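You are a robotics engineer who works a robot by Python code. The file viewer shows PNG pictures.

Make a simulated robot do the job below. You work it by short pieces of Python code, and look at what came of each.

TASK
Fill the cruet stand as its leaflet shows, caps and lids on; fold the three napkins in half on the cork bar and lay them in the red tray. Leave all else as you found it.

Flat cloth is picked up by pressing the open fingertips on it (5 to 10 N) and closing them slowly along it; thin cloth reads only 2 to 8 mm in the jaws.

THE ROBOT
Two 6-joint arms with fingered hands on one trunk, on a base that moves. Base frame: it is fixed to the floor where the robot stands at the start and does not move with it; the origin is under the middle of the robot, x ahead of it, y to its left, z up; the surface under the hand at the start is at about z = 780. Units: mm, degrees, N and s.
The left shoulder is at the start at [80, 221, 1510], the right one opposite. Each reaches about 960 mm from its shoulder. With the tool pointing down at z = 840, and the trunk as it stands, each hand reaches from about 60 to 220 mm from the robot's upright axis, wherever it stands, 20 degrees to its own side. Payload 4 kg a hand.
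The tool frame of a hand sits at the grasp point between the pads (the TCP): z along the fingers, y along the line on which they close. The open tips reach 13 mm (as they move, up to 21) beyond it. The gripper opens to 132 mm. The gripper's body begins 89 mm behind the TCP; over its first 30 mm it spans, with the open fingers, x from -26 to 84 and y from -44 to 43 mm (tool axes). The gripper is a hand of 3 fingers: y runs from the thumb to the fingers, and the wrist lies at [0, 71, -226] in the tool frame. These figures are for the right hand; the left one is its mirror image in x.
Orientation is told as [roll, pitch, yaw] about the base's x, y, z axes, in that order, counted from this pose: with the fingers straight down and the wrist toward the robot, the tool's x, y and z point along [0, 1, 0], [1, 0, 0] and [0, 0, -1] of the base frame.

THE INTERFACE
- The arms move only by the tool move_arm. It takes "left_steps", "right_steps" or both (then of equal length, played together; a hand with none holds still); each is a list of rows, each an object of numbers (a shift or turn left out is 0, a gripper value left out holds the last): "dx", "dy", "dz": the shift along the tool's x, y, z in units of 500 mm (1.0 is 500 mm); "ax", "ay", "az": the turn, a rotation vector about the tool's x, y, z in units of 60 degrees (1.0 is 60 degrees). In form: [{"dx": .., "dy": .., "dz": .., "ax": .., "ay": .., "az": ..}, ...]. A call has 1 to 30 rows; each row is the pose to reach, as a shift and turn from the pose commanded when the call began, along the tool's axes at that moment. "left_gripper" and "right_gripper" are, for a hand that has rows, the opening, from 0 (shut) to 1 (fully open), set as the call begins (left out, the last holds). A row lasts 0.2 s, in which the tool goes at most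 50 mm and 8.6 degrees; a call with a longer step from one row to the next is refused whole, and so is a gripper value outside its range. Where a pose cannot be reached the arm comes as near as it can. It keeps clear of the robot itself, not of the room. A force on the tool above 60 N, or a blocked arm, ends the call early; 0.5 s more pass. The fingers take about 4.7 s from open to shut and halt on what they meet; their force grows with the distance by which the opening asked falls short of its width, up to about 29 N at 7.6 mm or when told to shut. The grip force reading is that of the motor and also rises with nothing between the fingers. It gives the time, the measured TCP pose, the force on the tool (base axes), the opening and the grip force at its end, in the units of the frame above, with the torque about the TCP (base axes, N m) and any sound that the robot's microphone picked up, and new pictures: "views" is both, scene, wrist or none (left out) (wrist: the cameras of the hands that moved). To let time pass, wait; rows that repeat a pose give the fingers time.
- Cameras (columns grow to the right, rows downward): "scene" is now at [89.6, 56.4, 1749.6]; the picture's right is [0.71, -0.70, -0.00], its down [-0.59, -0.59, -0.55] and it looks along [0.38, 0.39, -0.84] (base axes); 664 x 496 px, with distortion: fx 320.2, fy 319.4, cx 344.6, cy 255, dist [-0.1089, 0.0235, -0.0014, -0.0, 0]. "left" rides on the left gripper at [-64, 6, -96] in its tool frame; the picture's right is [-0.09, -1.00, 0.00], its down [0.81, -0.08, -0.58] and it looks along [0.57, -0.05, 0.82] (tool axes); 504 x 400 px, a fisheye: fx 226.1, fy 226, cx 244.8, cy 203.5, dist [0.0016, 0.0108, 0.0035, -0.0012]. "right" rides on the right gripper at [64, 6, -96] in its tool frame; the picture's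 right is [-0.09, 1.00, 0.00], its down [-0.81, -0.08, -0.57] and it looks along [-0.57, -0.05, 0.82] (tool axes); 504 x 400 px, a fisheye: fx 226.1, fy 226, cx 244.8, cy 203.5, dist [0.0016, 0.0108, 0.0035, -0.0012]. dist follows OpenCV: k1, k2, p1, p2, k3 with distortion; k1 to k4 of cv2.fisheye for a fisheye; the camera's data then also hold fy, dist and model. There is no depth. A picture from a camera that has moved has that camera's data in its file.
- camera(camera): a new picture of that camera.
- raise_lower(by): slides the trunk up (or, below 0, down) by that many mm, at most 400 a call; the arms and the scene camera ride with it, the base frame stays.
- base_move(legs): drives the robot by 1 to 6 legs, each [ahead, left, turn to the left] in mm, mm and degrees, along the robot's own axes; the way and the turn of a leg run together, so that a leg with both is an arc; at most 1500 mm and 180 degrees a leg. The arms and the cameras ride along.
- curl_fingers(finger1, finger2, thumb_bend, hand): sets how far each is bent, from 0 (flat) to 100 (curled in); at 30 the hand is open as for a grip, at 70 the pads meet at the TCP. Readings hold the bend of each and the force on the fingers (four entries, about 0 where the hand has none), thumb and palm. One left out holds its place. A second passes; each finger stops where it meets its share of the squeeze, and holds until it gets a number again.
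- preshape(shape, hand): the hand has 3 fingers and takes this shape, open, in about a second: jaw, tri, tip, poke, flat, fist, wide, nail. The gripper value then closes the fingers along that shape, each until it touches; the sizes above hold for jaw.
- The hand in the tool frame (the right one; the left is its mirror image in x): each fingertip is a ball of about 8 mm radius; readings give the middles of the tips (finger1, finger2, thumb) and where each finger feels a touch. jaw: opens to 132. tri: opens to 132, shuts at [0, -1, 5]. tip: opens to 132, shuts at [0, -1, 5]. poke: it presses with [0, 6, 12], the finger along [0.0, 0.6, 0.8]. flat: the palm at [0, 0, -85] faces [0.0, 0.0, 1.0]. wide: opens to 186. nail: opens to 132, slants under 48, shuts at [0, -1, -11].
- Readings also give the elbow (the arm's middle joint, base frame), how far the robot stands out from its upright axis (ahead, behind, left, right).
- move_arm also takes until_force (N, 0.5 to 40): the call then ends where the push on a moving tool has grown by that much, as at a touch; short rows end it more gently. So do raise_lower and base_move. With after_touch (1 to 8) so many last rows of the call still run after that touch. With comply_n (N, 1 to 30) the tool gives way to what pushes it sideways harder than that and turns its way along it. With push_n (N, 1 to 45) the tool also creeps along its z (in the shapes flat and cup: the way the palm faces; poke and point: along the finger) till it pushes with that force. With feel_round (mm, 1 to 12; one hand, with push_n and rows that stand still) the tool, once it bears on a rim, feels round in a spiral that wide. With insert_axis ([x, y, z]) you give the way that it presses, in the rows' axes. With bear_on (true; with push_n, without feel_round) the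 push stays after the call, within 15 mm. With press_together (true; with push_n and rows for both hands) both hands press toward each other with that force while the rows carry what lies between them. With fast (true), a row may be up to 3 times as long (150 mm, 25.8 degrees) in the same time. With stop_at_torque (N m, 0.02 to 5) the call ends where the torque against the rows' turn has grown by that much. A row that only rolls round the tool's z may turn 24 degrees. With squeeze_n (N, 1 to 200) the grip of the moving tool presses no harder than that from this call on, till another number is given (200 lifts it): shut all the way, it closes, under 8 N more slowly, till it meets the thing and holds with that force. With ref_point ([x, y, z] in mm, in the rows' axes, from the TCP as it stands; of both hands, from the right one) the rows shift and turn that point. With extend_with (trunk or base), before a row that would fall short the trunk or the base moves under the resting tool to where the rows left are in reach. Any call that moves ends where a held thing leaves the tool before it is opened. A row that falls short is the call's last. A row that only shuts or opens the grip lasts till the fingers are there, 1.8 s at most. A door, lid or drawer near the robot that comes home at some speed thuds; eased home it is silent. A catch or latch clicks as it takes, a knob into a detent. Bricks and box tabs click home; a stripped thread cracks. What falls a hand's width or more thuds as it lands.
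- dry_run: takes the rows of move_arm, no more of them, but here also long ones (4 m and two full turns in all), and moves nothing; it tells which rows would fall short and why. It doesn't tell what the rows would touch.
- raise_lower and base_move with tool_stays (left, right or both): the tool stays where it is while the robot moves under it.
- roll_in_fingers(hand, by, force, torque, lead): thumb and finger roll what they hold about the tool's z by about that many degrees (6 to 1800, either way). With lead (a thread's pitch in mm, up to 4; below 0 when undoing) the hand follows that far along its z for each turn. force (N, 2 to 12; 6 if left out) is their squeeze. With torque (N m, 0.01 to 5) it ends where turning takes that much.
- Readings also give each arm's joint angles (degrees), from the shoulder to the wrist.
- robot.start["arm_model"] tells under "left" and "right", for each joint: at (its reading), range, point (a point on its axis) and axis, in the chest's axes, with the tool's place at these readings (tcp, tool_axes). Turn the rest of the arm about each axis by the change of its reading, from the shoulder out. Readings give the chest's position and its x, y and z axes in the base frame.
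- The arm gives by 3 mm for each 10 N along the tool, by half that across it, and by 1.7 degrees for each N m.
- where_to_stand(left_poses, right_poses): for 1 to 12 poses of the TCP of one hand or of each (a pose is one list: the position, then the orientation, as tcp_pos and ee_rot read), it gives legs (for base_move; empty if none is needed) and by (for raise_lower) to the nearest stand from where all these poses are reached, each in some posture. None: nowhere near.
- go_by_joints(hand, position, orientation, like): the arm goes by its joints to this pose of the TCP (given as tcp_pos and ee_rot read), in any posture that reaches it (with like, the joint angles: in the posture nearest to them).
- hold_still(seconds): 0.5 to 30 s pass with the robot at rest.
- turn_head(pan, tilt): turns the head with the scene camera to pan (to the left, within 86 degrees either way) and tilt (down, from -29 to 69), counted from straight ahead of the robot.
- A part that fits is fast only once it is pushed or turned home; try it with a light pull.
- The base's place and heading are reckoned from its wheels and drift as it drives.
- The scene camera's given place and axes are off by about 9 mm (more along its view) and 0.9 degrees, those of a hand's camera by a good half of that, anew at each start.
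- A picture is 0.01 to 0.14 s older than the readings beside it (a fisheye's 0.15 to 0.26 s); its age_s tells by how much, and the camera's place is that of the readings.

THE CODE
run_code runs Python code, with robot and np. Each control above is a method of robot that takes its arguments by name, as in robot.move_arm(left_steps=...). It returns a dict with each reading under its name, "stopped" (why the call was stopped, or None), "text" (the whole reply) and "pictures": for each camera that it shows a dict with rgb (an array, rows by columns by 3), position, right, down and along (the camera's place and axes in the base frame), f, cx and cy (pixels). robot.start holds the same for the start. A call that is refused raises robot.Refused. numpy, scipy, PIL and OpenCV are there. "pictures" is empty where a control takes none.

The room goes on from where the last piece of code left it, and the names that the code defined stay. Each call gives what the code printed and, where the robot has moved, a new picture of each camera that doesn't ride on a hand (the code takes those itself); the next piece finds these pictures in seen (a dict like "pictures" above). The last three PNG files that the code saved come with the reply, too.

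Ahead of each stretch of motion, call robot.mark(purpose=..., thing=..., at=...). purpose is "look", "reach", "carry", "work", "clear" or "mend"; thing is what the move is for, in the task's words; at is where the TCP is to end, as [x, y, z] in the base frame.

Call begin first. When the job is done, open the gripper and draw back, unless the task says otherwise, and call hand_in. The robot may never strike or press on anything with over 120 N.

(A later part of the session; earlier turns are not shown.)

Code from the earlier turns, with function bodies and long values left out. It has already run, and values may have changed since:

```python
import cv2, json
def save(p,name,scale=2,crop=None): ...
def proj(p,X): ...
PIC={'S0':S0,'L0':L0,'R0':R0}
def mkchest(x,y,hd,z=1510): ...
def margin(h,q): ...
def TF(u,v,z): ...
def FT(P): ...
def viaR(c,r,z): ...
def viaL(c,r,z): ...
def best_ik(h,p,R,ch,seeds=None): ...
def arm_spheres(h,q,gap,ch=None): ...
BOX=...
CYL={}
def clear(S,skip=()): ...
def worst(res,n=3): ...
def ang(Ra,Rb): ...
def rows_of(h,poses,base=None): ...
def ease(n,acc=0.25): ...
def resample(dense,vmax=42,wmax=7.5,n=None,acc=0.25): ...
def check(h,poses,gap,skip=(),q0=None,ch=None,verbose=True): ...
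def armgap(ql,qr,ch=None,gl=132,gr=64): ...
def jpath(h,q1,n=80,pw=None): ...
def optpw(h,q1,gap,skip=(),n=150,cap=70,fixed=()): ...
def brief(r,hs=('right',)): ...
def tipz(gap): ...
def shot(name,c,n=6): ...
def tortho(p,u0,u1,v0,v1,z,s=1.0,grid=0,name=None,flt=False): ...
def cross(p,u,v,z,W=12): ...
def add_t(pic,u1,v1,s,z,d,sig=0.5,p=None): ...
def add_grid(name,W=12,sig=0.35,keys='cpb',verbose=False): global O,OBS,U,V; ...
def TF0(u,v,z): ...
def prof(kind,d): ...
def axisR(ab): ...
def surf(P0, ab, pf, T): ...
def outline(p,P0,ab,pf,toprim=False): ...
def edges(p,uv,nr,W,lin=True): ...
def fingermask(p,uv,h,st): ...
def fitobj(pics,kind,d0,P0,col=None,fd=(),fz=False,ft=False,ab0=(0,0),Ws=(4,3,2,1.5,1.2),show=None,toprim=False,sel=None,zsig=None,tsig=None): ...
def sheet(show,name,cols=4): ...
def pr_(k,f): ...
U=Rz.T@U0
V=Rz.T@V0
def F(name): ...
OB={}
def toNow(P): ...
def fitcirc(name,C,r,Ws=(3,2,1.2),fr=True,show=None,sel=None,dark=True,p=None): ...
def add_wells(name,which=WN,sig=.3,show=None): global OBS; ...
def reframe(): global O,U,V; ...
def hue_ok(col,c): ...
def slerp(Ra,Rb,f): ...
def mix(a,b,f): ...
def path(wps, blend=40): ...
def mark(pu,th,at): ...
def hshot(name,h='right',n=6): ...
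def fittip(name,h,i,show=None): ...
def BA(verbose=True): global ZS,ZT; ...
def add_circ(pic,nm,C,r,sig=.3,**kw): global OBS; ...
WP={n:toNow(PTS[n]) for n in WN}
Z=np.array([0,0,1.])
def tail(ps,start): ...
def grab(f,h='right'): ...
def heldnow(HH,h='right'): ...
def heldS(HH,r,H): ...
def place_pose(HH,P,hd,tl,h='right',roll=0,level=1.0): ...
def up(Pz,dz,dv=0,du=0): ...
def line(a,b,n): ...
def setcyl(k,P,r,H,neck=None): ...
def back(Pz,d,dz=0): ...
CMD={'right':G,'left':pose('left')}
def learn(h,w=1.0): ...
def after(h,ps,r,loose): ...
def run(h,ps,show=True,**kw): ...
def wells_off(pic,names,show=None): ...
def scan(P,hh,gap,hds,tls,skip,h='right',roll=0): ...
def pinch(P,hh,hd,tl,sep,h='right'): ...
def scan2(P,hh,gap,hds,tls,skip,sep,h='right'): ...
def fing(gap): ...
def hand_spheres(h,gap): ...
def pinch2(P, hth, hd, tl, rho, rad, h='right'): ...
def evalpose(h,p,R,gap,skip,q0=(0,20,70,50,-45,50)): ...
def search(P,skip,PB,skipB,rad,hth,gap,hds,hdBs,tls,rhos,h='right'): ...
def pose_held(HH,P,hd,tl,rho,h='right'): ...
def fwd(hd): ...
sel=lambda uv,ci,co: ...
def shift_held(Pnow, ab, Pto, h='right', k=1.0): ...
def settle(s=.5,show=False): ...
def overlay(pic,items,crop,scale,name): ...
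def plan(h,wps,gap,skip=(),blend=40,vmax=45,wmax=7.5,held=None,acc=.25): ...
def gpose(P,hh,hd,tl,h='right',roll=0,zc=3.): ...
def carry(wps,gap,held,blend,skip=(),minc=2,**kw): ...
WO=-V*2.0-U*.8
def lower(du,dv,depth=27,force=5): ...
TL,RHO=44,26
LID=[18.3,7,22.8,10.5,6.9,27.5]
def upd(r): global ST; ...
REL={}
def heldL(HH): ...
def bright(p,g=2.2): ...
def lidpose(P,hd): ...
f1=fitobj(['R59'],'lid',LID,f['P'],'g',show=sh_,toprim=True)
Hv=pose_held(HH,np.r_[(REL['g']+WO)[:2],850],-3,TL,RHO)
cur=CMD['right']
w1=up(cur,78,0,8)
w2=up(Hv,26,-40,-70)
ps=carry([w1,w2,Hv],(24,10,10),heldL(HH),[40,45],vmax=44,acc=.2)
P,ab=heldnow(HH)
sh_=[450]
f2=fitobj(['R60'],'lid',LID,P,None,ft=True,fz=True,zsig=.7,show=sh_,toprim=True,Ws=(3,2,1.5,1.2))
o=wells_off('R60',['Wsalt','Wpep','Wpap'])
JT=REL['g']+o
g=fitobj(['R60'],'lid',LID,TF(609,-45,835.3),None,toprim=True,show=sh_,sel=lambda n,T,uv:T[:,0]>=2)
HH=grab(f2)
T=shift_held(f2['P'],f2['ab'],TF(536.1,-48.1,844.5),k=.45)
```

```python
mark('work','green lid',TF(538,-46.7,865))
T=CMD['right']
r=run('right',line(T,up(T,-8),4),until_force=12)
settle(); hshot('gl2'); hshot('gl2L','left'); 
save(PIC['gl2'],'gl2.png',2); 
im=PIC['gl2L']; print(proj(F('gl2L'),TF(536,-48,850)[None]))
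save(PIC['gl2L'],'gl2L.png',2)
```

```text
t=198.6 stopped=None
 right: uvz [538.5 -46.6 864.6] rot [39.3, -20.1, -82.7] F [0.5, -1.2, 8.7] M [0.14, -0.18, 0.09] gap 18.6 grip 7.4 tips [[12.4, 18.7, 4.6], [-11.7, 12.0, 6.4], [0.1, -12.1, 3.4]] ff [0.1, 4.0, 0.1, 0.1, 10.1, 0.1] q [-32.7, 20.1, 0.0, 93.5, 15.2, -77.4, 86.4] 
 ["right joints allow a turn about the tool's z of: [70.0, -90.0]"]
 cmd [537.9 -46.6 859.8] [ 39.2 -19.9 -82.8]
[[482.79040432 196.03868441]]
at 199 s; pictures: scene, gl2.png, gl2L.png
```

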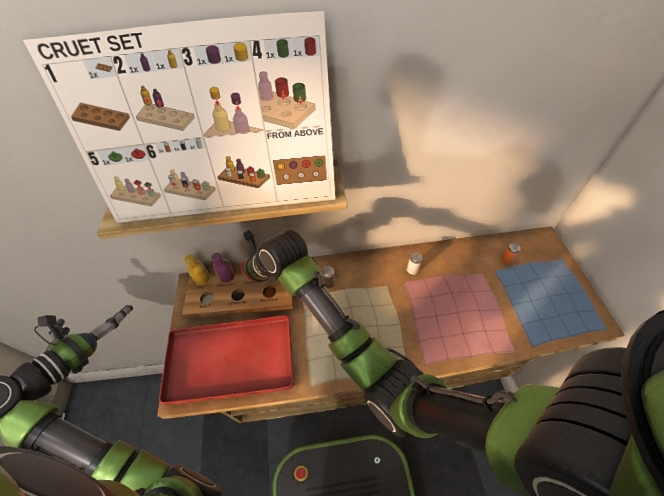

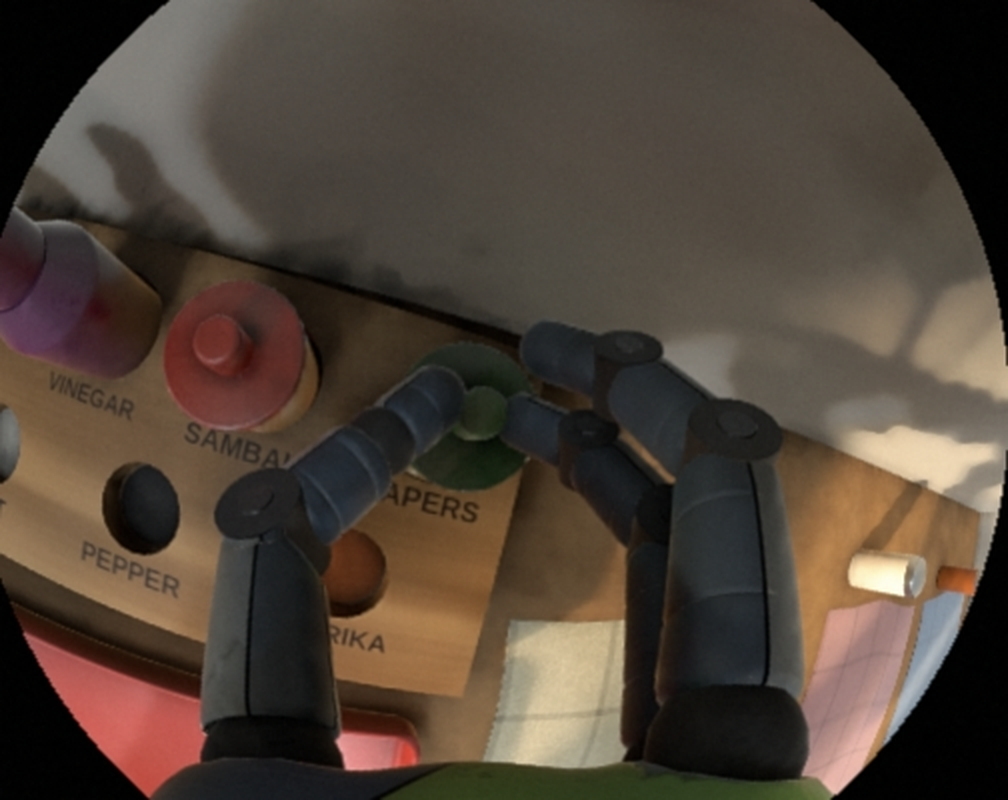

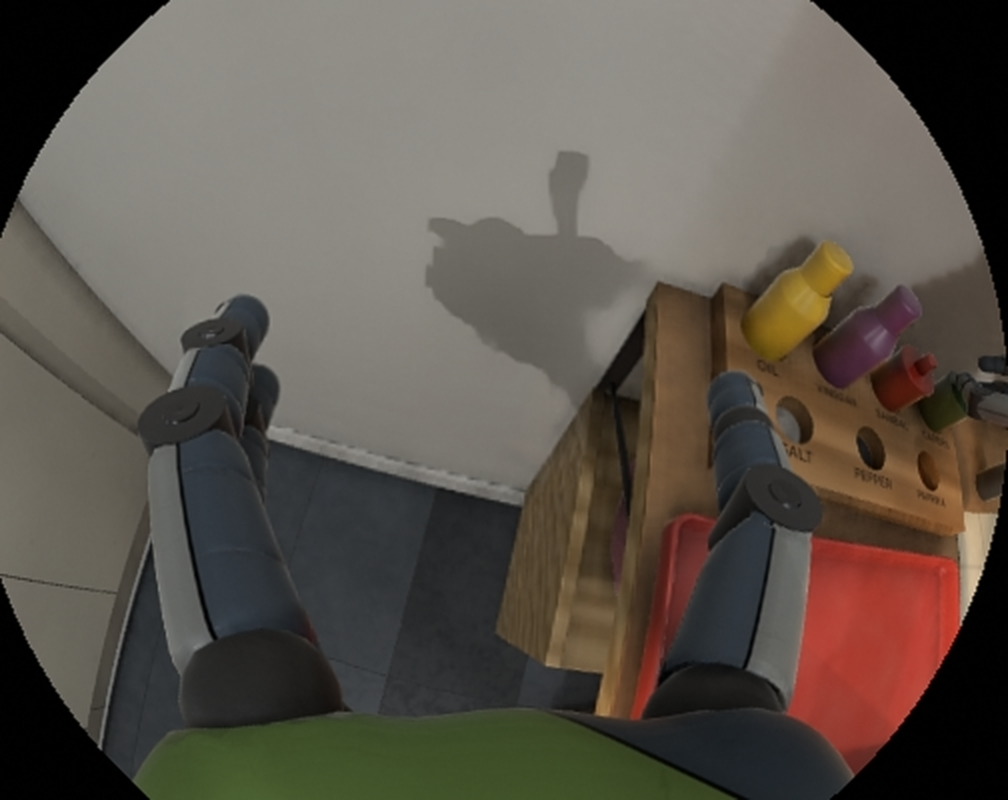

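```python
mark('clear','green lid',TF(535,-70,900))
T=CMD['right']
r=run('right',[up(T,4),up(T,7.5)])
r=upd(robot.curl_fingers(hand='right',finger2=63,thumb_bend=65)); brief(r,('right',))
settle(); hshot('gl3'); save(PIC['gl3'],'gl3.png',2)
for k in OB: print(k, OB[k] if not isinstance(OB[k],dict) else {a:(FT(b) if a=='P' else b) for a,b in OB[k].items()})
```

```text
t=200.0 stopped=None
 right: uvz [537.8 -47.3 867.5] rot [38.9, -20.1, -82.6] F [-0.7, -1.8, 0.1] M [0.18, -0.28, 0.13] gap 21.6 grip 3.6 tips [[12.4, 18.7, 4.6], [-12.1, 10.1, 5.9], [0.4, -15.2, 4.9]] ff [0.1, 2.7, 0.0, 0.0, 4.1, 0.0] q [-32.6, 20.2, 0.0, 94.0, 15.2, -78.4, 86.8] 
 ["right joints allow a turn about the tool's z of: [70.0, -80.0]"]
 cmd [537.9 -46.6 867.3] [ 39.2 -19.9 -82.8]
t=201.5 stopped=None
 right: uvz [537.9 -47.2 868.3] rot [39.0, -20.1, -82.6] F [0.1, -2.2, 2.2] M [0.17, -0.21, 0.09] gap 23.4 grip 1.5 tips [[12.4, 18.7, 4.6], [-12.6, 18.1, 6.7], [-0.1, -16.8, 6.8]] ff [0.1, 0.1, 0.0, 0.0, 3.1, 0.1] q [-32.6, 20.3, 0.0, 94.0, 15.2, -78.4, 86.8] 
 []
ybot {'P': array([226.4, -74.2, 778.6]), 'ab': array([0., 0.]), 'd': array([22.46028992, 64.78856101, 80.21479977, 14.30014226,  9.13259644,
       97.70515025]), 'n': [164, 72], 'rms': 0.11996683848128002, 'sd': array([0.14649234, 0.0469175 , 0.05664121, 0.29470113, 0.66218974,
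       0.42435575, 0.10708039, 0.26925342])}
gjar {'P': array([311.3, -65.8, 778.6])}
salt {'P': array([154.4, -88.4, 779.4]), 'ab': array([0., 0.]), 'd': array([17.37135076, 57.        , 17.        , 62.6062624 ]), 'n': [102, 58], 'rms': 0.15741539421785108, 'sd': array([0.28838744, 0.21853793, 0.0779469 , 0.31424518])}
rlid {'P': array([ 95.5, -81.3, 779.4]), 'ab': array([0., 0.]), 'd': array([18.3,  7. , 22.6, 10.5,  7. , 27. ]), 'n': [163], 'rms': 0.2233213313288496, 'sd': array([0.05567634, 0.05221894])}
pbot {'P': array([ -3.5, -44. , 778.6]), 'ab': array([0., 0.]), 'd': array([21.1341305 , 64.62817102, 82.77257455, 13.19899262,  8.6778065 ,
       98.16377406]), 'n': [111, 66, 54, 49], 'rms': 0.2932621226002255, 'sd': array([0.11961466, 0.17268416, 0.10115693, 0.55579626, 0.39871408,
       0.27381156, 0.15246774, 0.30118224])}
pep {'P': array([401.9, -93.1, 778.6]), 'ab': array([0., 0.]), 'd': array([17., 57., 17., 63.]), 'n': [118, 59, 124, 57], 'rms': 0.4331082586817302, 'sd': array([0.08685189, 0.0959725 ])}
ycap {'P': array([451.6, -83.3, 778.6]), 'ab': array([0., 0.]), 'd': array([13.5, 24. ]), 'n': [123], 'rms': 0.1711701479172342, 'sd': array([0.03356864, 0.0348888 ])}
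pcap {'P': array([-294.1,  -43.9,  779.4]), 'ab': array([0., 0.]), 'd': array([13.5, 24. ]), 'n': [77], 'rms': 0.19576895696728022, 'sd': array([0.0611546 , 0.10985605])}
pap {'P': array([-141. , -100.5,  778.6]), 'ab': array([0., 0.]), 'd': array([17., 57., 17., 63.]), 'n': [58, 55, 98], 'rms': 0.21943743987327444, 'sd': array([0.16691687, 0.10007295])}
glid {'P': array([-70.6, -76.1, 779.4]), 'ab': array([0., 0.]), 'd': array([ 9.71946635, 10.62640051, 22.71477966, 10.64104765,  6.68135276,
       26.67005051]), 'n': [120, 103, 92, 60], 'rms': 0.20075921051951393, 'sd': array([0.08133713, 0.17452202, 0.31951205, 0.14286623, 0.06884335,
       0.14249874, 0.19753984, 0.22540675])}
rjar {'P': array([-218.5,  -58.4,  779.4])}
at 202 s; pictures: scene, gl3.png
```

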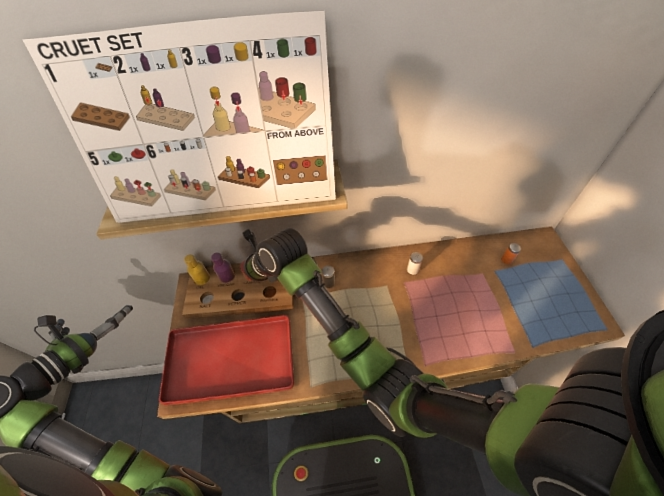

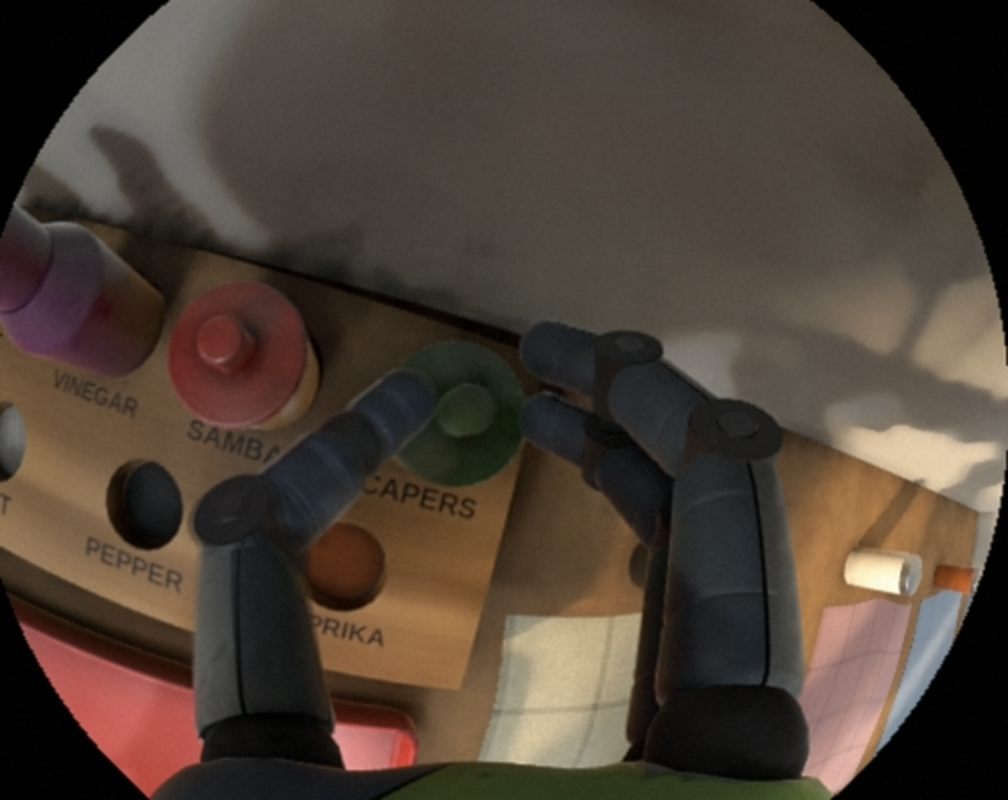

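```python
T=CMD['right']
r=run('right',[up(T,5),up(T,14),up(T,26,-4),up(T,34,-10)])
settle(); hshot('gl4'); hshot('gl4L','left')
sh_=[400]
f=fitobj(['gl4'],'lid',LID,TF(536.1,-47.9,834.5),col=None,ft=True,fz=False,show=sh_,tsig=.1); print(FT(f['P']),np.degrees(f['ab']),f['rms'])
f=fitobj(['gl4'],'lid',LID,TF(608.5,-45,834.5),col=None,ft=True,fz=False,show=sh_,tsig=.1); print(FT(f['P']),np.degrees(f['ab']),f['rms'])
sheet(sh_,'fit.png',2)
save(bright(PIC['gl4'],1.6) if False else PIC['gl4'],'gl4.png',2)
p=PIC['gl4L']; cv2.imwrite('gl4L.png',cv2.resize(p['rgb'][110:260,360:504,::-1],None,fx=6,fy=6,interpolation=cv2.INTER_CUBIC))
```

```text
t=203.7 stopped=None
 right: uvz [537.9 -56.9 900.7] rot [38.9, -20.1, -82.6] F [-0.4, -1.4, -1.0] M [0.17, -0.2, 0.1] gap 24.1 grip 0.0 tips [[12.4, 18.7, 4.6], [-12.1, 19.7, 6.5], [-0.6, -17.9, 4.3]] ff [0.1, 0.1, 0.0, 0.0, 0.1, 0.1] q [-33.3, 20.9, 0.0, 98.9, 14.6, -83.7, 88.7] 
 ["right joints allow a turn about the tool's z of: [70.0, -60.0]"]
 cmd [537.9 -56.6 901.1] [ 39.1 -19.9 -82.7]
[536.6 -46.9 834.5] [-7.00478125 -2.49826177] 0.20736582113460972
[610.  -46.8 834.5] [2.44747078 6.00201557] 0.19404195144499298
at 204 s; pictures: scene, fit.png, gl4.png, gl4L.png
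```

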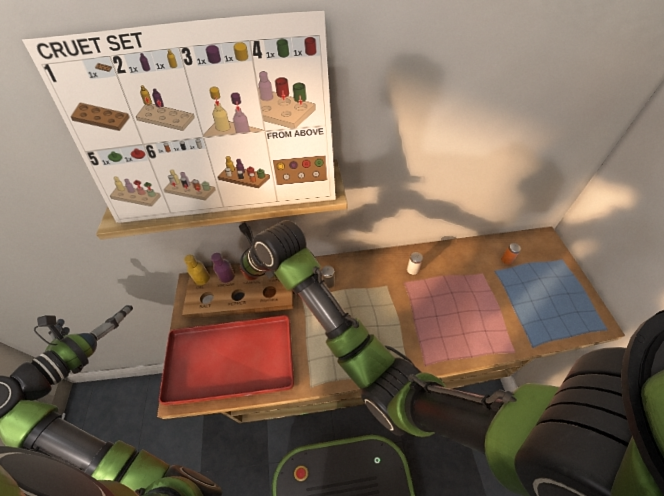

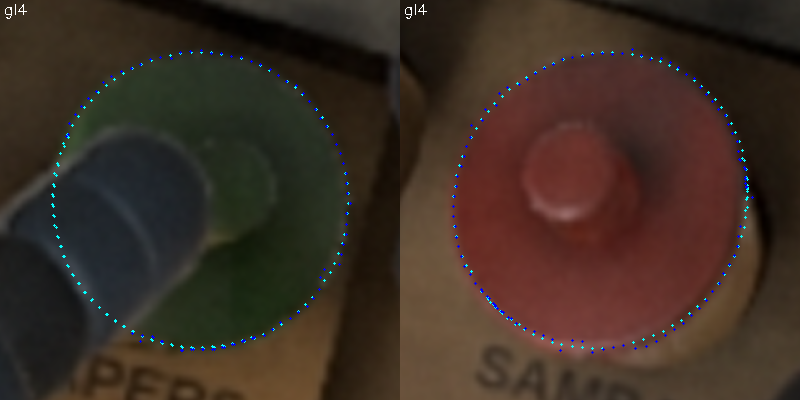

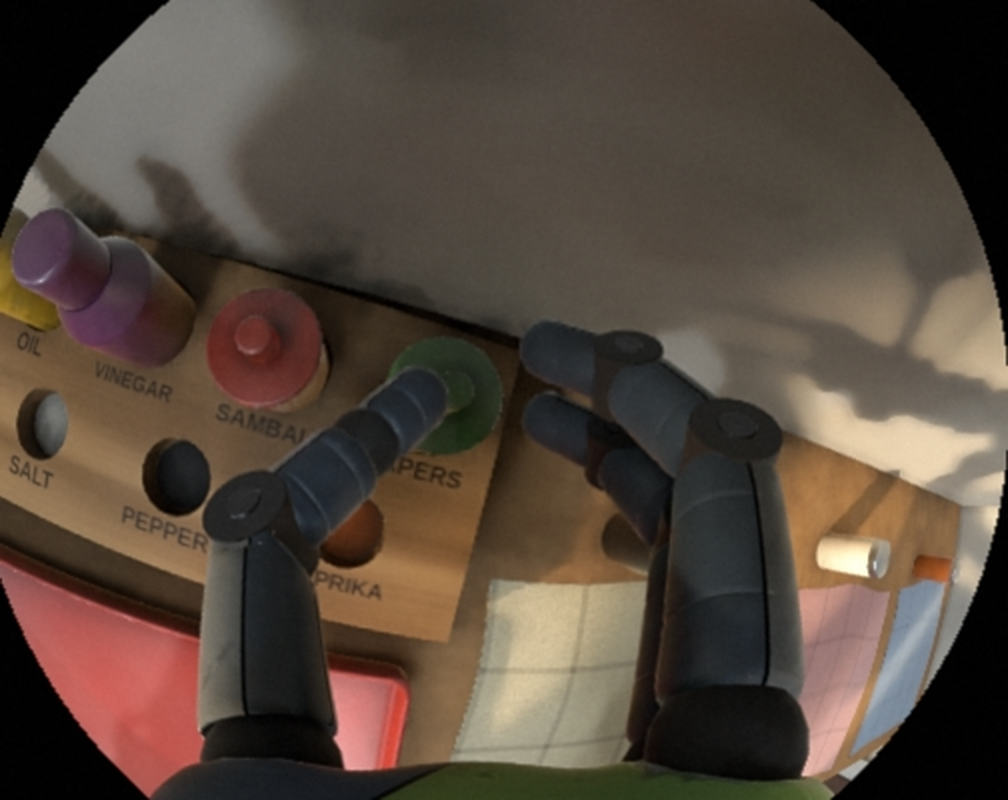

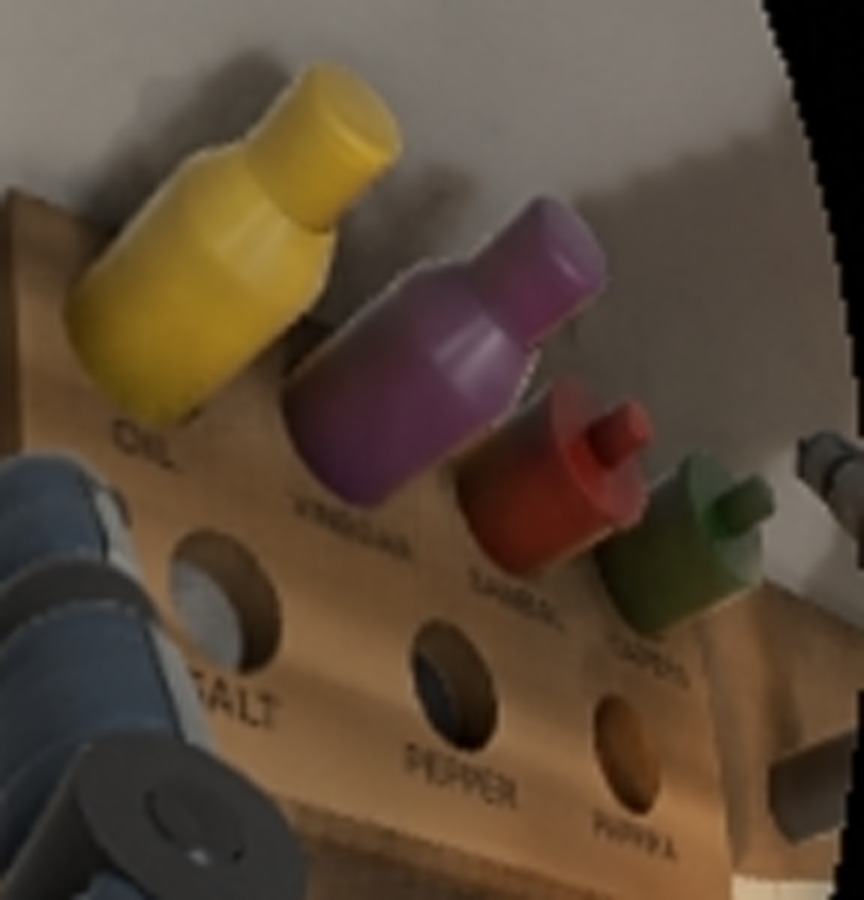

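```python
setcyl('gjar',TF(536.4,-48,790),23,57,(7,74))
print(CYL); print(BOX)
PS=TF(154.4,-88.4,779.4)
print('pick salt'); scan(PS,45,50,(-30,-15,0,15),(45,55,65),('salt',))
print('place salt'); scan(WP['Wsalt']*[1,1,0]+[0,0,790],45,50,(0,10,20,30,40),(45,55,65),())
print(FT(WP['Wsalt']))
```

```text
{'salt': [np.float64(154.4), np.float64(-88.4), 17, 841.6], 'pep': [np.float64(399.6), np.float64(-95.3), 17, 841.6], 'pap': [-140.5, -101, 17, 841.6], 'ybot': [np.float64(752.5), np.float64(-38.5), 22, np.float64(865.0)], 'ybotN': [np.float64(752.5), np.float64(-38.5), 14, np.float64(897.0)], 'pbot': [np.float64(680.4), np.float64(-42.5), 22, np.float64(865.0)], 'pbotN': [np.float64(680.4), np.float64(-42.5), 14, np.float64(897.0)], 'rjar': [np.float64(608.6), np.float64(-45.0), 23, np.float64(847.0)], 'gjar': [np.float64(536.4), np.float64(-48.0), 23, np.float64(847.0)], 'rjarN': [np.float64(608.6), np.float64(-45.0), 7, np.float64(864.0)], 'gjarN': [np.float64(536.4), np.float64(-48.0), 7, np.float64(864.0)]}
{'wall': [-2000, 3000, 2, 200, 0, 2500], 'shelf': [352, 835, -138, 0, 1104, 1124], 'leaf': [375, 800, -125, 0, 1116, 1250], 'leaf2': [375, 800, -65, 0, 1250, 1400], 'table': [-365, 835, -402, 0, 650, 779], 'stand': [500.5, 793, -161, 0, 779, 805.5], 'tray': [515, 825, -372, -185, 779, 810], 'side': [-600, -375, -900, 100, 0, 2500]}
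pick salt
right tilt 45 | -30: [28, -58, 91] m33 [('table', 28), ('wall', 65)] | -15: [44, -71, 71] m35 [('table', 28), ('wall', 73)] | 0: [53, -85, 58] m30 [('table', 28), ('wall', 72)] | 15: [59, -100, 47] m15 [('table', 28), ('wall', 64)]
right tilt 55 | -30: [29, -45, 82] m34 [('table', 26), ('wall', 65)] | -15: [49, -60, 59] m35 [('table', 26), ('wall', 72)] | 0: [59, -78, 46] m37 [('table', 26), ('wall', 74)] | 15: [64, -95, 36] m20 [('table', 26), ('wall', 66)]
right tilt 65 | -30: [34, -32, 70] m37 [('table', 26), ('wall', 64)] | -15: [58, -51, 44] m38 [('table', 26), ('wall', 72)] | 0: [67, -72, 32] m42 [('table', 26), ('wall', 75)] | 15: [71, -91, 24] m24 [('table', 26), ('wall', 67)]
place salt
right tilt 45 | 0: [-3, -43, 127] m45 [('stand', 12), ('pbot', 25)] | 10: [12, -45, 108] m57 [('stand', 12), ('pbot', 21)] | 20: [26, -50, 92] m60 [('stand', 12), ('pbot', 18)] | 30: [37, -56, 78] m59 [('stand', 12), ('pbot', 14)] | 40: [46, -64, 66] m51 [('pbot', 9), ('stand', 12)]
right tilt 55 | 0: [-15, -33, 131] m41 [('stand', 11), ('pbot', 26)] | 10: [7, -34, 107] m55 [('stand', 11), ('pbot', 22)] | 20: [26, -39, 85] m59 [('stand', 11), ('pbot', 19)] | 30: [41, -46, 68] m63 [('stand', 11), ('pbot', 16)] | 40: [51, -56, 55] m59 [('pbot', 10), ('stand', 11)]
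right tilt 65 | 0: [-33, -24, 142] m30 [('stand', 10), ('pbot', 28)] | 10: [0, -22, 107] m54 [('stand', 10), ('pbot', 23)] | 20: [31, -27, 74] m58 [('stand', 10), ('pbot', 20)] | 30: [50, -36, 53] m63 [('stand', 10), ('pbot', 17)] | 40: [60, -48, 40] m67 [('stand', 10), ('pbot', 12)]
[ 733.1 -104.   805.4]
at 204 s; pictures: none, as the robot has not moved
```

```python
G=gpose(PS,45,-12,55); PRE=back(G,45,5)
via=(TF(330,-135,915),mix(CMD['right'],PRE,.6)[1])
ps=carry([via,PRE],54,None,80)
mark('reach','salt shaker',G[0])
r=run('right',ps,grip=54); settle(); hshot('s1'); shot('s1s','scene')
sh_=[400]; f=fitobj(['s1'],'shk',[17,57,17,63],PS,fd=[0],show=sh_); print(FT(f['P']),f['d'],f['rms'],f['n']); sheet(sh_,'fit.png',2); save(PIC['s1'],'s1.png',2)
```

```text
right 45 rows; ik err 0.0 clear [('shelf', 4), ('leaf', 21), ('gjarN', 22), ('salt', 26)] q end [19.0, -13.0, 121.0, 50.0, -68.0, 60.0] min|j6| 68.0 margin 17 max dq 1.8
 rows 12
t=207.1 stopped=None
 right: uvz [ 161.9 -127.4  857.3] rot [54.8, -0.1, -111.7] F [-0.6, -2.0, -1.3] M [0.11, -0.26, 0.22] gap 52.6 grip 0.2 tips [[11.5, 35.0, 5.1], [-12.2, 34.9, 6.4], [0.5, -35.1, 4.7]] ff [0.0, 0.1, 0.0, 0.0, 0.0, 0.0] q [18.6, -13.0, 0.0, 121.2, 50.4, -67.6, 59.7] 
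 ["right joints allow a turn about the tool's z of: [70.0, -270.0]"]
 cmd [ 162.4 -127.1  857.2] [  55.    -0.  -111.7]
[154.8 -88.9 779.4] [16.89192723 57.         17.         63.        ] 0.25677060531726176 [177]
at 208 s; pictures: scene, fit.png, s1.png
```

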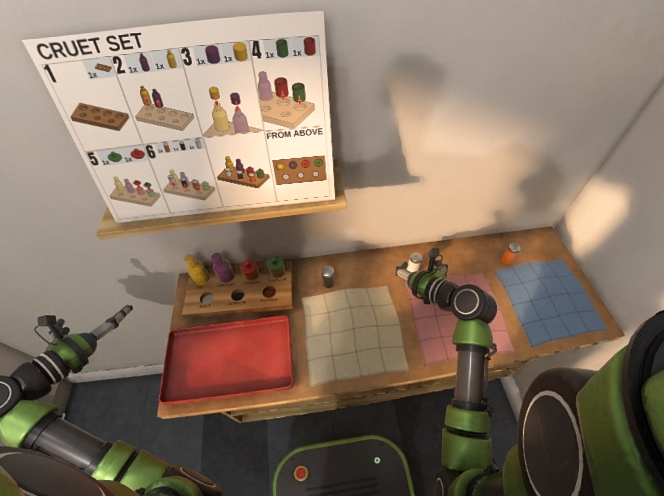

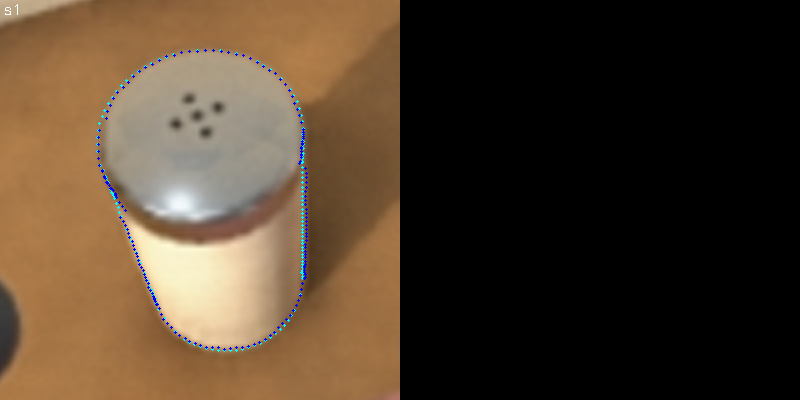

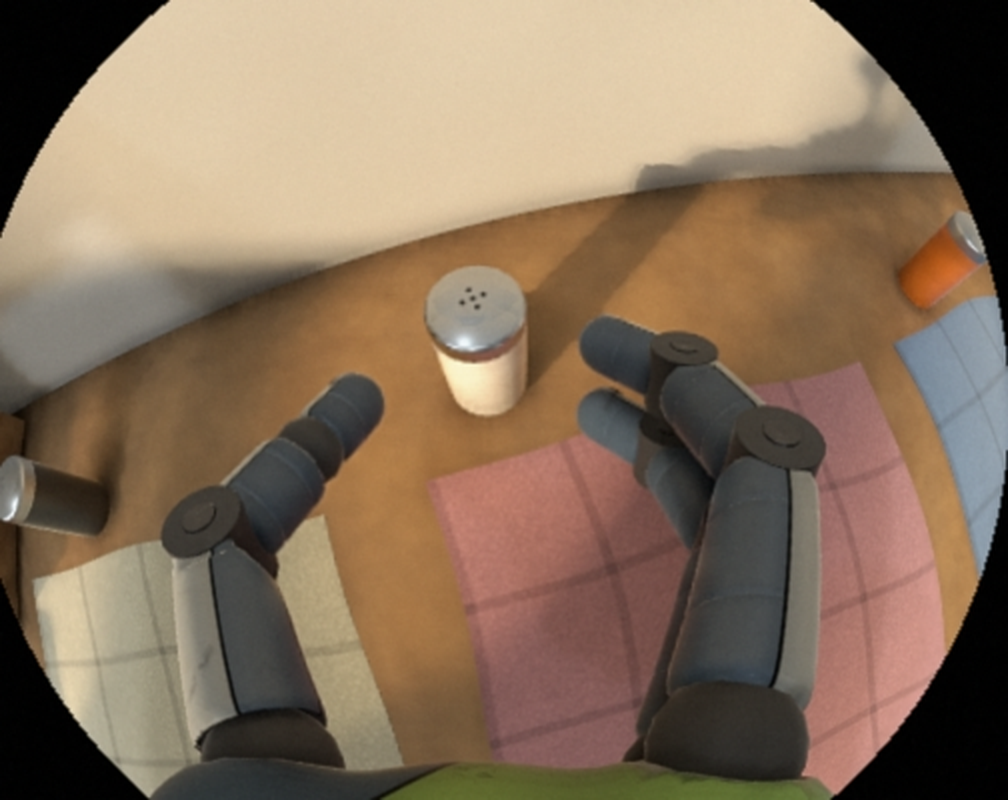

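```python
PS=f['P']; G=gpose(PS,44,-12,55)
ps=tail(line(CMD['right'],G,3),CMD['right']) 
r=run('right',ps)
r=run('right',[G]*2,grip=0,squeeze_n=12); settle(); hshot('s2')
sh_=[400]; f=fitobj(['s2'],'shk',[17,57,17,63],PS,ft=True,tsig=.02,show=sh_); print(FT(f['P']),np.degrees(f['ab']),f['rms'],f['n']); sheet(sh_,'fit.png',2); save(PIC['s2'],'s2.png',2)
```

```text
t=208.7 stopped=None
 right: uvz [154.8 -91.4 825.1] rot [54.8, -0.1, -111.7] F [-1.0, -1.5, -1.1] M [0.08, -0.28, 0.19] gap 52.6 grip 0.1 tips [[11.5, 35.0, 5.1], [-12.2, 34.9, 6.4], [0.5, -35.1, 4.7]] ff [0.0, 0.1, 0.1, 0.0, 0.0, 0.0] q [17.8, -8.2, 0.0, 111.5, 51.6, -63.9, 56.1] 
 ["right joints allow a turn about the tool's z of: [70.0, -270.0]"]
 cmd [155.2 -91.4 825.2] [  55.    -0.  -111.7]
t=210.4 stopped=None
 right: uvz [154.7 -91.6 825.3] rot [54.8, -0.1, -111.7] F [-1.2, -0.8, -0.7] M [0.05, -0.23, 0.12] gap 27.2 grip 12.0 tips [[12.5, 21.6, 5.6], [-11.5, 23.0, 5.7], [0.7, -20.9, 4.0]] ff [4.6, 7.4, 0.1, 0.0, 12.2, 0.0] q [17.8, -8.1, 0.0, 111.5, 51.6, -63.9, 56.1] 
 ["right joints allow a turn about the tool's z of: [70.0, -270.0]"]
 cmd [155.3 -91.3 825.1] [  55.     0.  -111.7]
[154.4 -89.2 779.4] [ 1.67565732 -2.0779527 ] 0.14176068925173363 [110]
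at 211 s; pictures: scene, fit.png, s2.png
```

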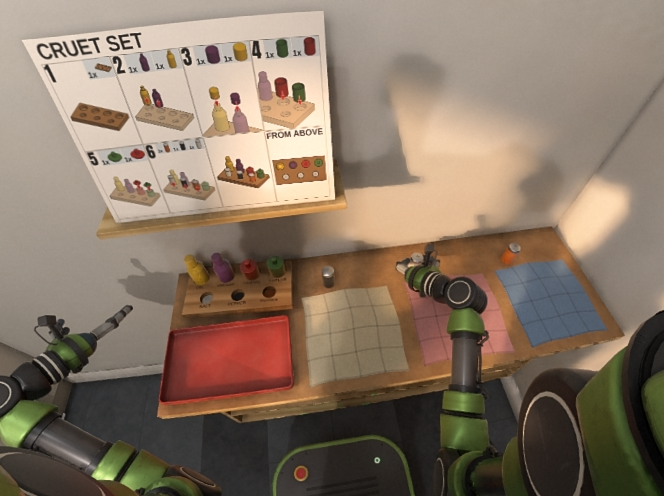

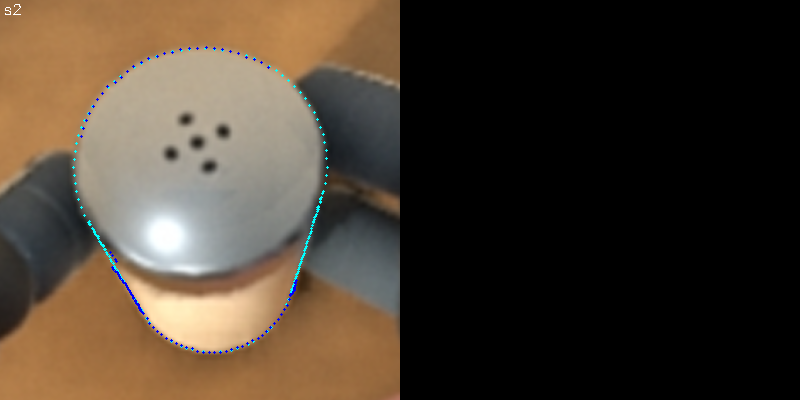

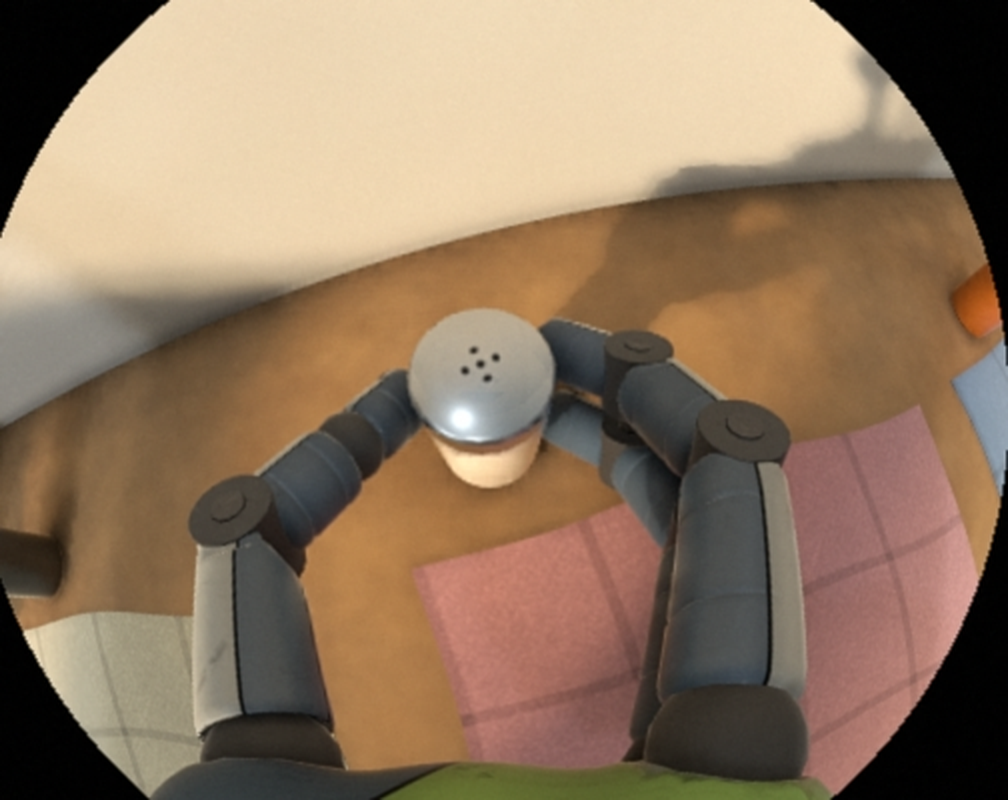

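```python
HH=grab(f); CYL.pop('salt'); print(WO, FT(WO+TF(0,0,0)))
held=heldS(HH,17,63)
def wellT(n,z): 
    P=WP[n].copy(); P[:2]+=WO[:2]; P[2]=z; return P
PL=place_pose(HH,wellT('Wsalt',814),12,55)
c=CMD['right']
w1=up(c,60,-15,10); w2=(TF(420,-150,905),mix(c,PL,.5)[1]); w3=up(PL,42,-18,-25)
ps=carry([w1,w2,w3,PL],30,held,50)
mark('carry','salt shaker',PL[0]-Z*24)
r=run('right',ps); settle(); hshot('s3')
sh_=[400]; Pn,ab=heldnow(HH); f2=fitobj(['s3'],'shk',[17,57,17,63],Pn,ab0=ab,ft=True,tsig=.02,show=sh_); print(FT(Pn),np.degrees(ab),'->',FT(f2['P']),np.degrees(f2['ab']),f2['rms'],f2['n'])
o=wells_off('s3',['Wsalt','Wpep','Wpap'],show=sh_); print(o@U,o@V); sheet(sh_,'fit.png',2); save(PIC['s3'],'s3.png',2)
```

```text
[-2.10707959 -0.4474546  -0.        ] [-0.8 -2.   0. ]
right 73 rows; ik err 0.0 clear [('table', 25), ('pbot', 30), ('stand', 35), ('ybot', 36)] q end [-51.0, 23.0, 80.0, 8.0, -42.0, 105.0] min|j6| 42.0 margin 18 max dq 2.3
 held clear [('pep', 23), ('ybot', 31), ('ybotN', 39), ('pbot', 42)]
 rows 17
t=214.5 stopped=None
 right: uvz [ 733.8 -108.4  860.2] rot [53.6, -2.5, -87.6] F [-0.2, -1.5, -2.2] M [0.15, -0.24, 0.17] gap 27.2 grip 11.7 tips [[12.5, 21.6, 5.6], [-11.5, 23.0, 5.7], [0.0, -22.0, 3.9]] ff [4.7, 7.2, 0.1, 0.0, 12.2, 0.1] q [-51.5, 22.5, 0.0, 80.4, 7.9, -42.0, 104.6] 
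 ["right joints allow a turn about the tool's z of: [30.0, -300.0]"]
 cmd [ 733.6 -107.8  859.9] [ 53.5  -2.4 -87.6]
[ 732.3 -106.3  814.1] [ 0.02966081 -0.11069462] -> [ 732.5 -105.4  814.1] [ 0.17790074 -1.11402447] 0.16783859114725552 [107]
   s3 Wpap [-1.5 -1.9  0. ] [18.17 34.    0.09]
-1.5026875534108142 -1.8941614194310739
at 215 s; pictures: scene, fit.png, s3.png
```

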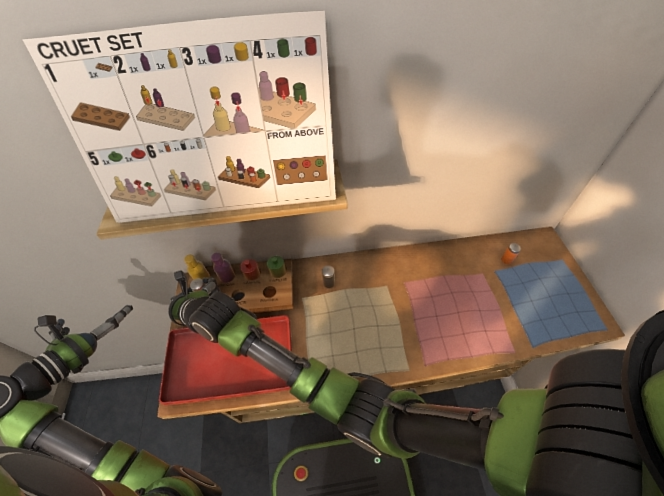

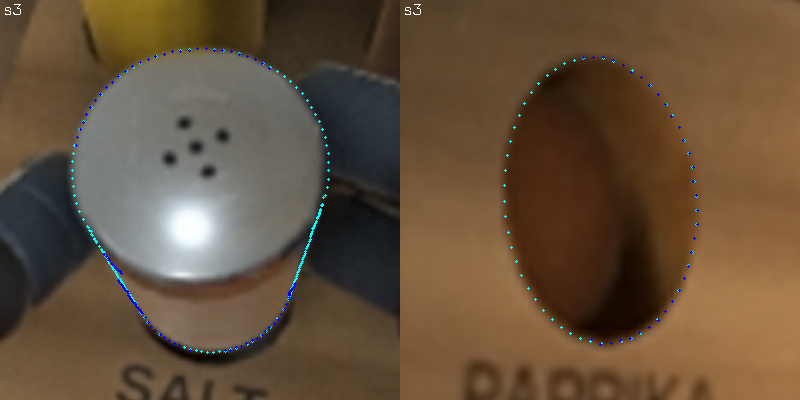

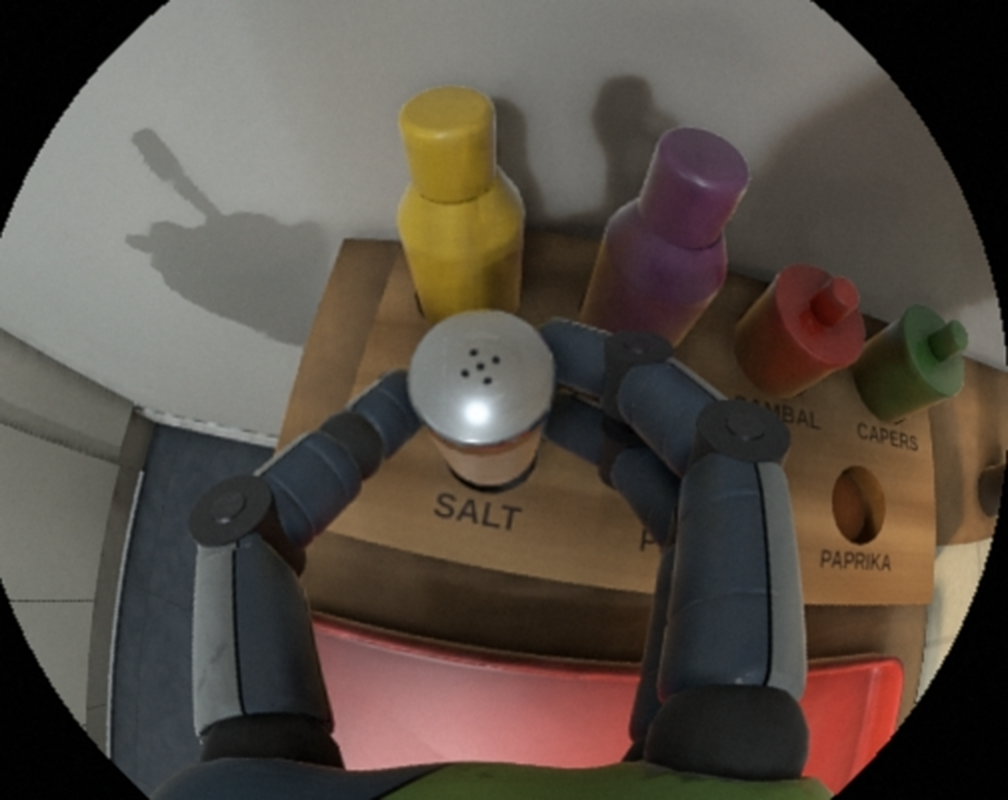

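```python
HH=grab(f2)
r=lower(-.6,-.5)
```

```text
t=217.6 stopped=stopped in row 8 (right hand): the force on the tool changed by as much as was asked; the commanded pose now lies on the row's line, as far along as the tool got
 right: uvz [ 733.5 -108.6  835.6] rot [53.6, -2.5, -87.5] F [-0.1, -1.7, 0.4] M [0.12, -0.14, 0.13] gap 27.2 grip 12.1 tips [[12.5, 21.6, 5.6], [-11.5, 23.0, 5.7], [0.0, -22.0, 3.9]] ff [5.2, 7.6, 0.0, 0.0, 12.2, 0.0] q [-51.5, 22.1, 0.0, 76.9, 8.7, -38.1, 103.6] 
 ["right joints allow a turn about the tool's z of: [20.0, -310.0]", "stopped in row 8 (right hand): the force on the tool changed by as much as was asked; the commanded pose now lies on the row's line, as far along as the tool got"]
 cmd [ 733.  -108.3  835.6] [ 53.5  -2.4 -87.6]
bottom [ 732.3 -105.9  789.7]
at 218 s; pictures: scene
```

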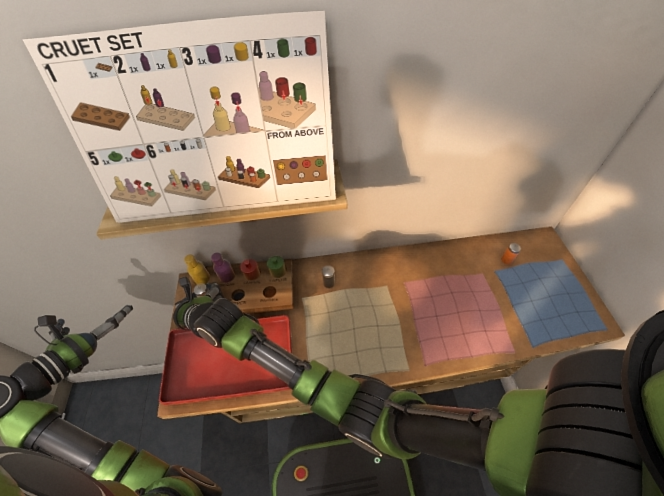

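```python
mark('clear','salt shaker',back(CMD['right'],45,5)[0])
r=run('right',[CMD['right']]*2,grip=54)
setcyl('salt',TF(732.3,-105.9,790),17,63)
PP=TF(400.5,-94.5,779.4)
scan(PP,44,54,(-15,-5,5,15),(55,),('pep',))
scan(wellT('Wpep',790),44,54,(0,10,20,30),(55,),())
G=gpose(PP,44,0,55); PRE=back(G,45,5); c=CMD['right']
w1=back(c,48,8); w2=(TF(570,-160,885),mix(c,PRE,.5)[1])
ps=carry([w1,w2,PRE],54,None,35)
```

```text
t=219.0 stopped=None
 right: uvz [ 733.5 -108.7  835.2] rot [53.6, -2.5, -87.6] F [-0.4, -1.4, -1.0] M [0.12, -0.2, 0.13] gap 53.8 grip 0.0 tips [[11.9, 34.9, 5.0], [-11.5, 34.4, 4.9], [0.5, -35.8, 4.2]] ff [0.0, 0.0, 0.0, 0.0, 0.0, 0.1] q [-51.5, 22.1, 0.0, 76.8, 8.6, -38.0, 103.6] 
 ["right joints allow a turn about the tool's z of: [20.0, -310.0]"]
 cmd [ 733.  -108.3  835.6] [ 53.5  -2.4 -87.6]
right tilt 55 | -15: [5, -39, 108] m38 [('table', 25), ('stand', 48)] | -5: [26, -43, 86] m37 [('table', 25), ('stand', 51)] | 5: [41, -52, 69] m38 [('table', 25), ('stand', 53)] | 15: [51, -63, 56] m39 [('table', 25), ('stand', 57)]
right tilt 55 | 0: [-5, -38, 120] m52 [('stand', 10), ('salt', 17)] | 10: [15, -40, 98] m56 [('stand', 10), ('rjar', 19)] | 20: [32, -45, 79] m55 [('stand', 10), ('rjar', 14)] | 30: [45, -54, 64] m56 [('stand', 10), ('rjar', 11)]
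right 43 rows; ik err 0.0 clear [('salt', 8), ('stand', 11), ('pep', 21), ('pbot', 22)] q end [-21.0, -12.0, 120.0, 30.0, -51.0, 83.0] min|j6| 38.0 margin 27 max dq 2.3
 rows 11
at 219 s; pictures: scene
```

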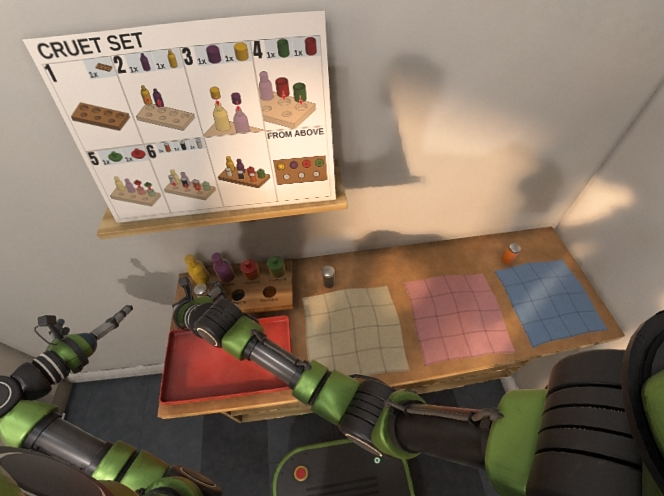

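```python
mark('reach','pepper shaker',G[0])
r=run('right',ps); settle(); hshot('p1')
sh_=[400]; f=fitobj(['p1'],'shk',[17,57,17,63],PP,fd=[0],show=sh_); print(FT(f['P']),f['d'],f['rms'],f['n'])
o=wells_off('p1',['Wpep','Wpap'],show=sh_)
sheet(sh_,'fit.png',3); save(PIC['p1'],'p1.png',2)
```

```text
t=221.6 stopped=None
 right: uvz [ 400.3 -134.1  855.8] rot [54.9, 0.0, -99.5] F [-0.3, -1.1, -1.3] M [0.07, -0.25, 0.11] gap 53.8 grip 0.0 tips [[11.9, 34.9, 5.0], [-11.5, 34.4, 4.9], [0.5, -35.8, 4.2]] ff [0.1, 0.0, 0.0, 0.1, 0.1, 0.1] q [-20.6, -11.8, 0.0, 119.9, 30.0, -50.6, 82.3] 
 ["right joints allow a turn about the tool's z of: [40.0, -290.0]"]
 cmd [ 400.4 -133.7  855.9] [ 55.    0.  -99.6]
[399.6 -94.8 779.4] [16.72070178 57.         17.         63.        ] 0.37067270760287285 [168]
   p1 Wpep [-0.4 -1.4  0. ] [17.96 60.    0.1 ]
   p1 Wpap [-0.6 -1.2  0. ] [18.13 60.    0.07]
at 222 s; pictures: scene, fit.png, p1.png
```

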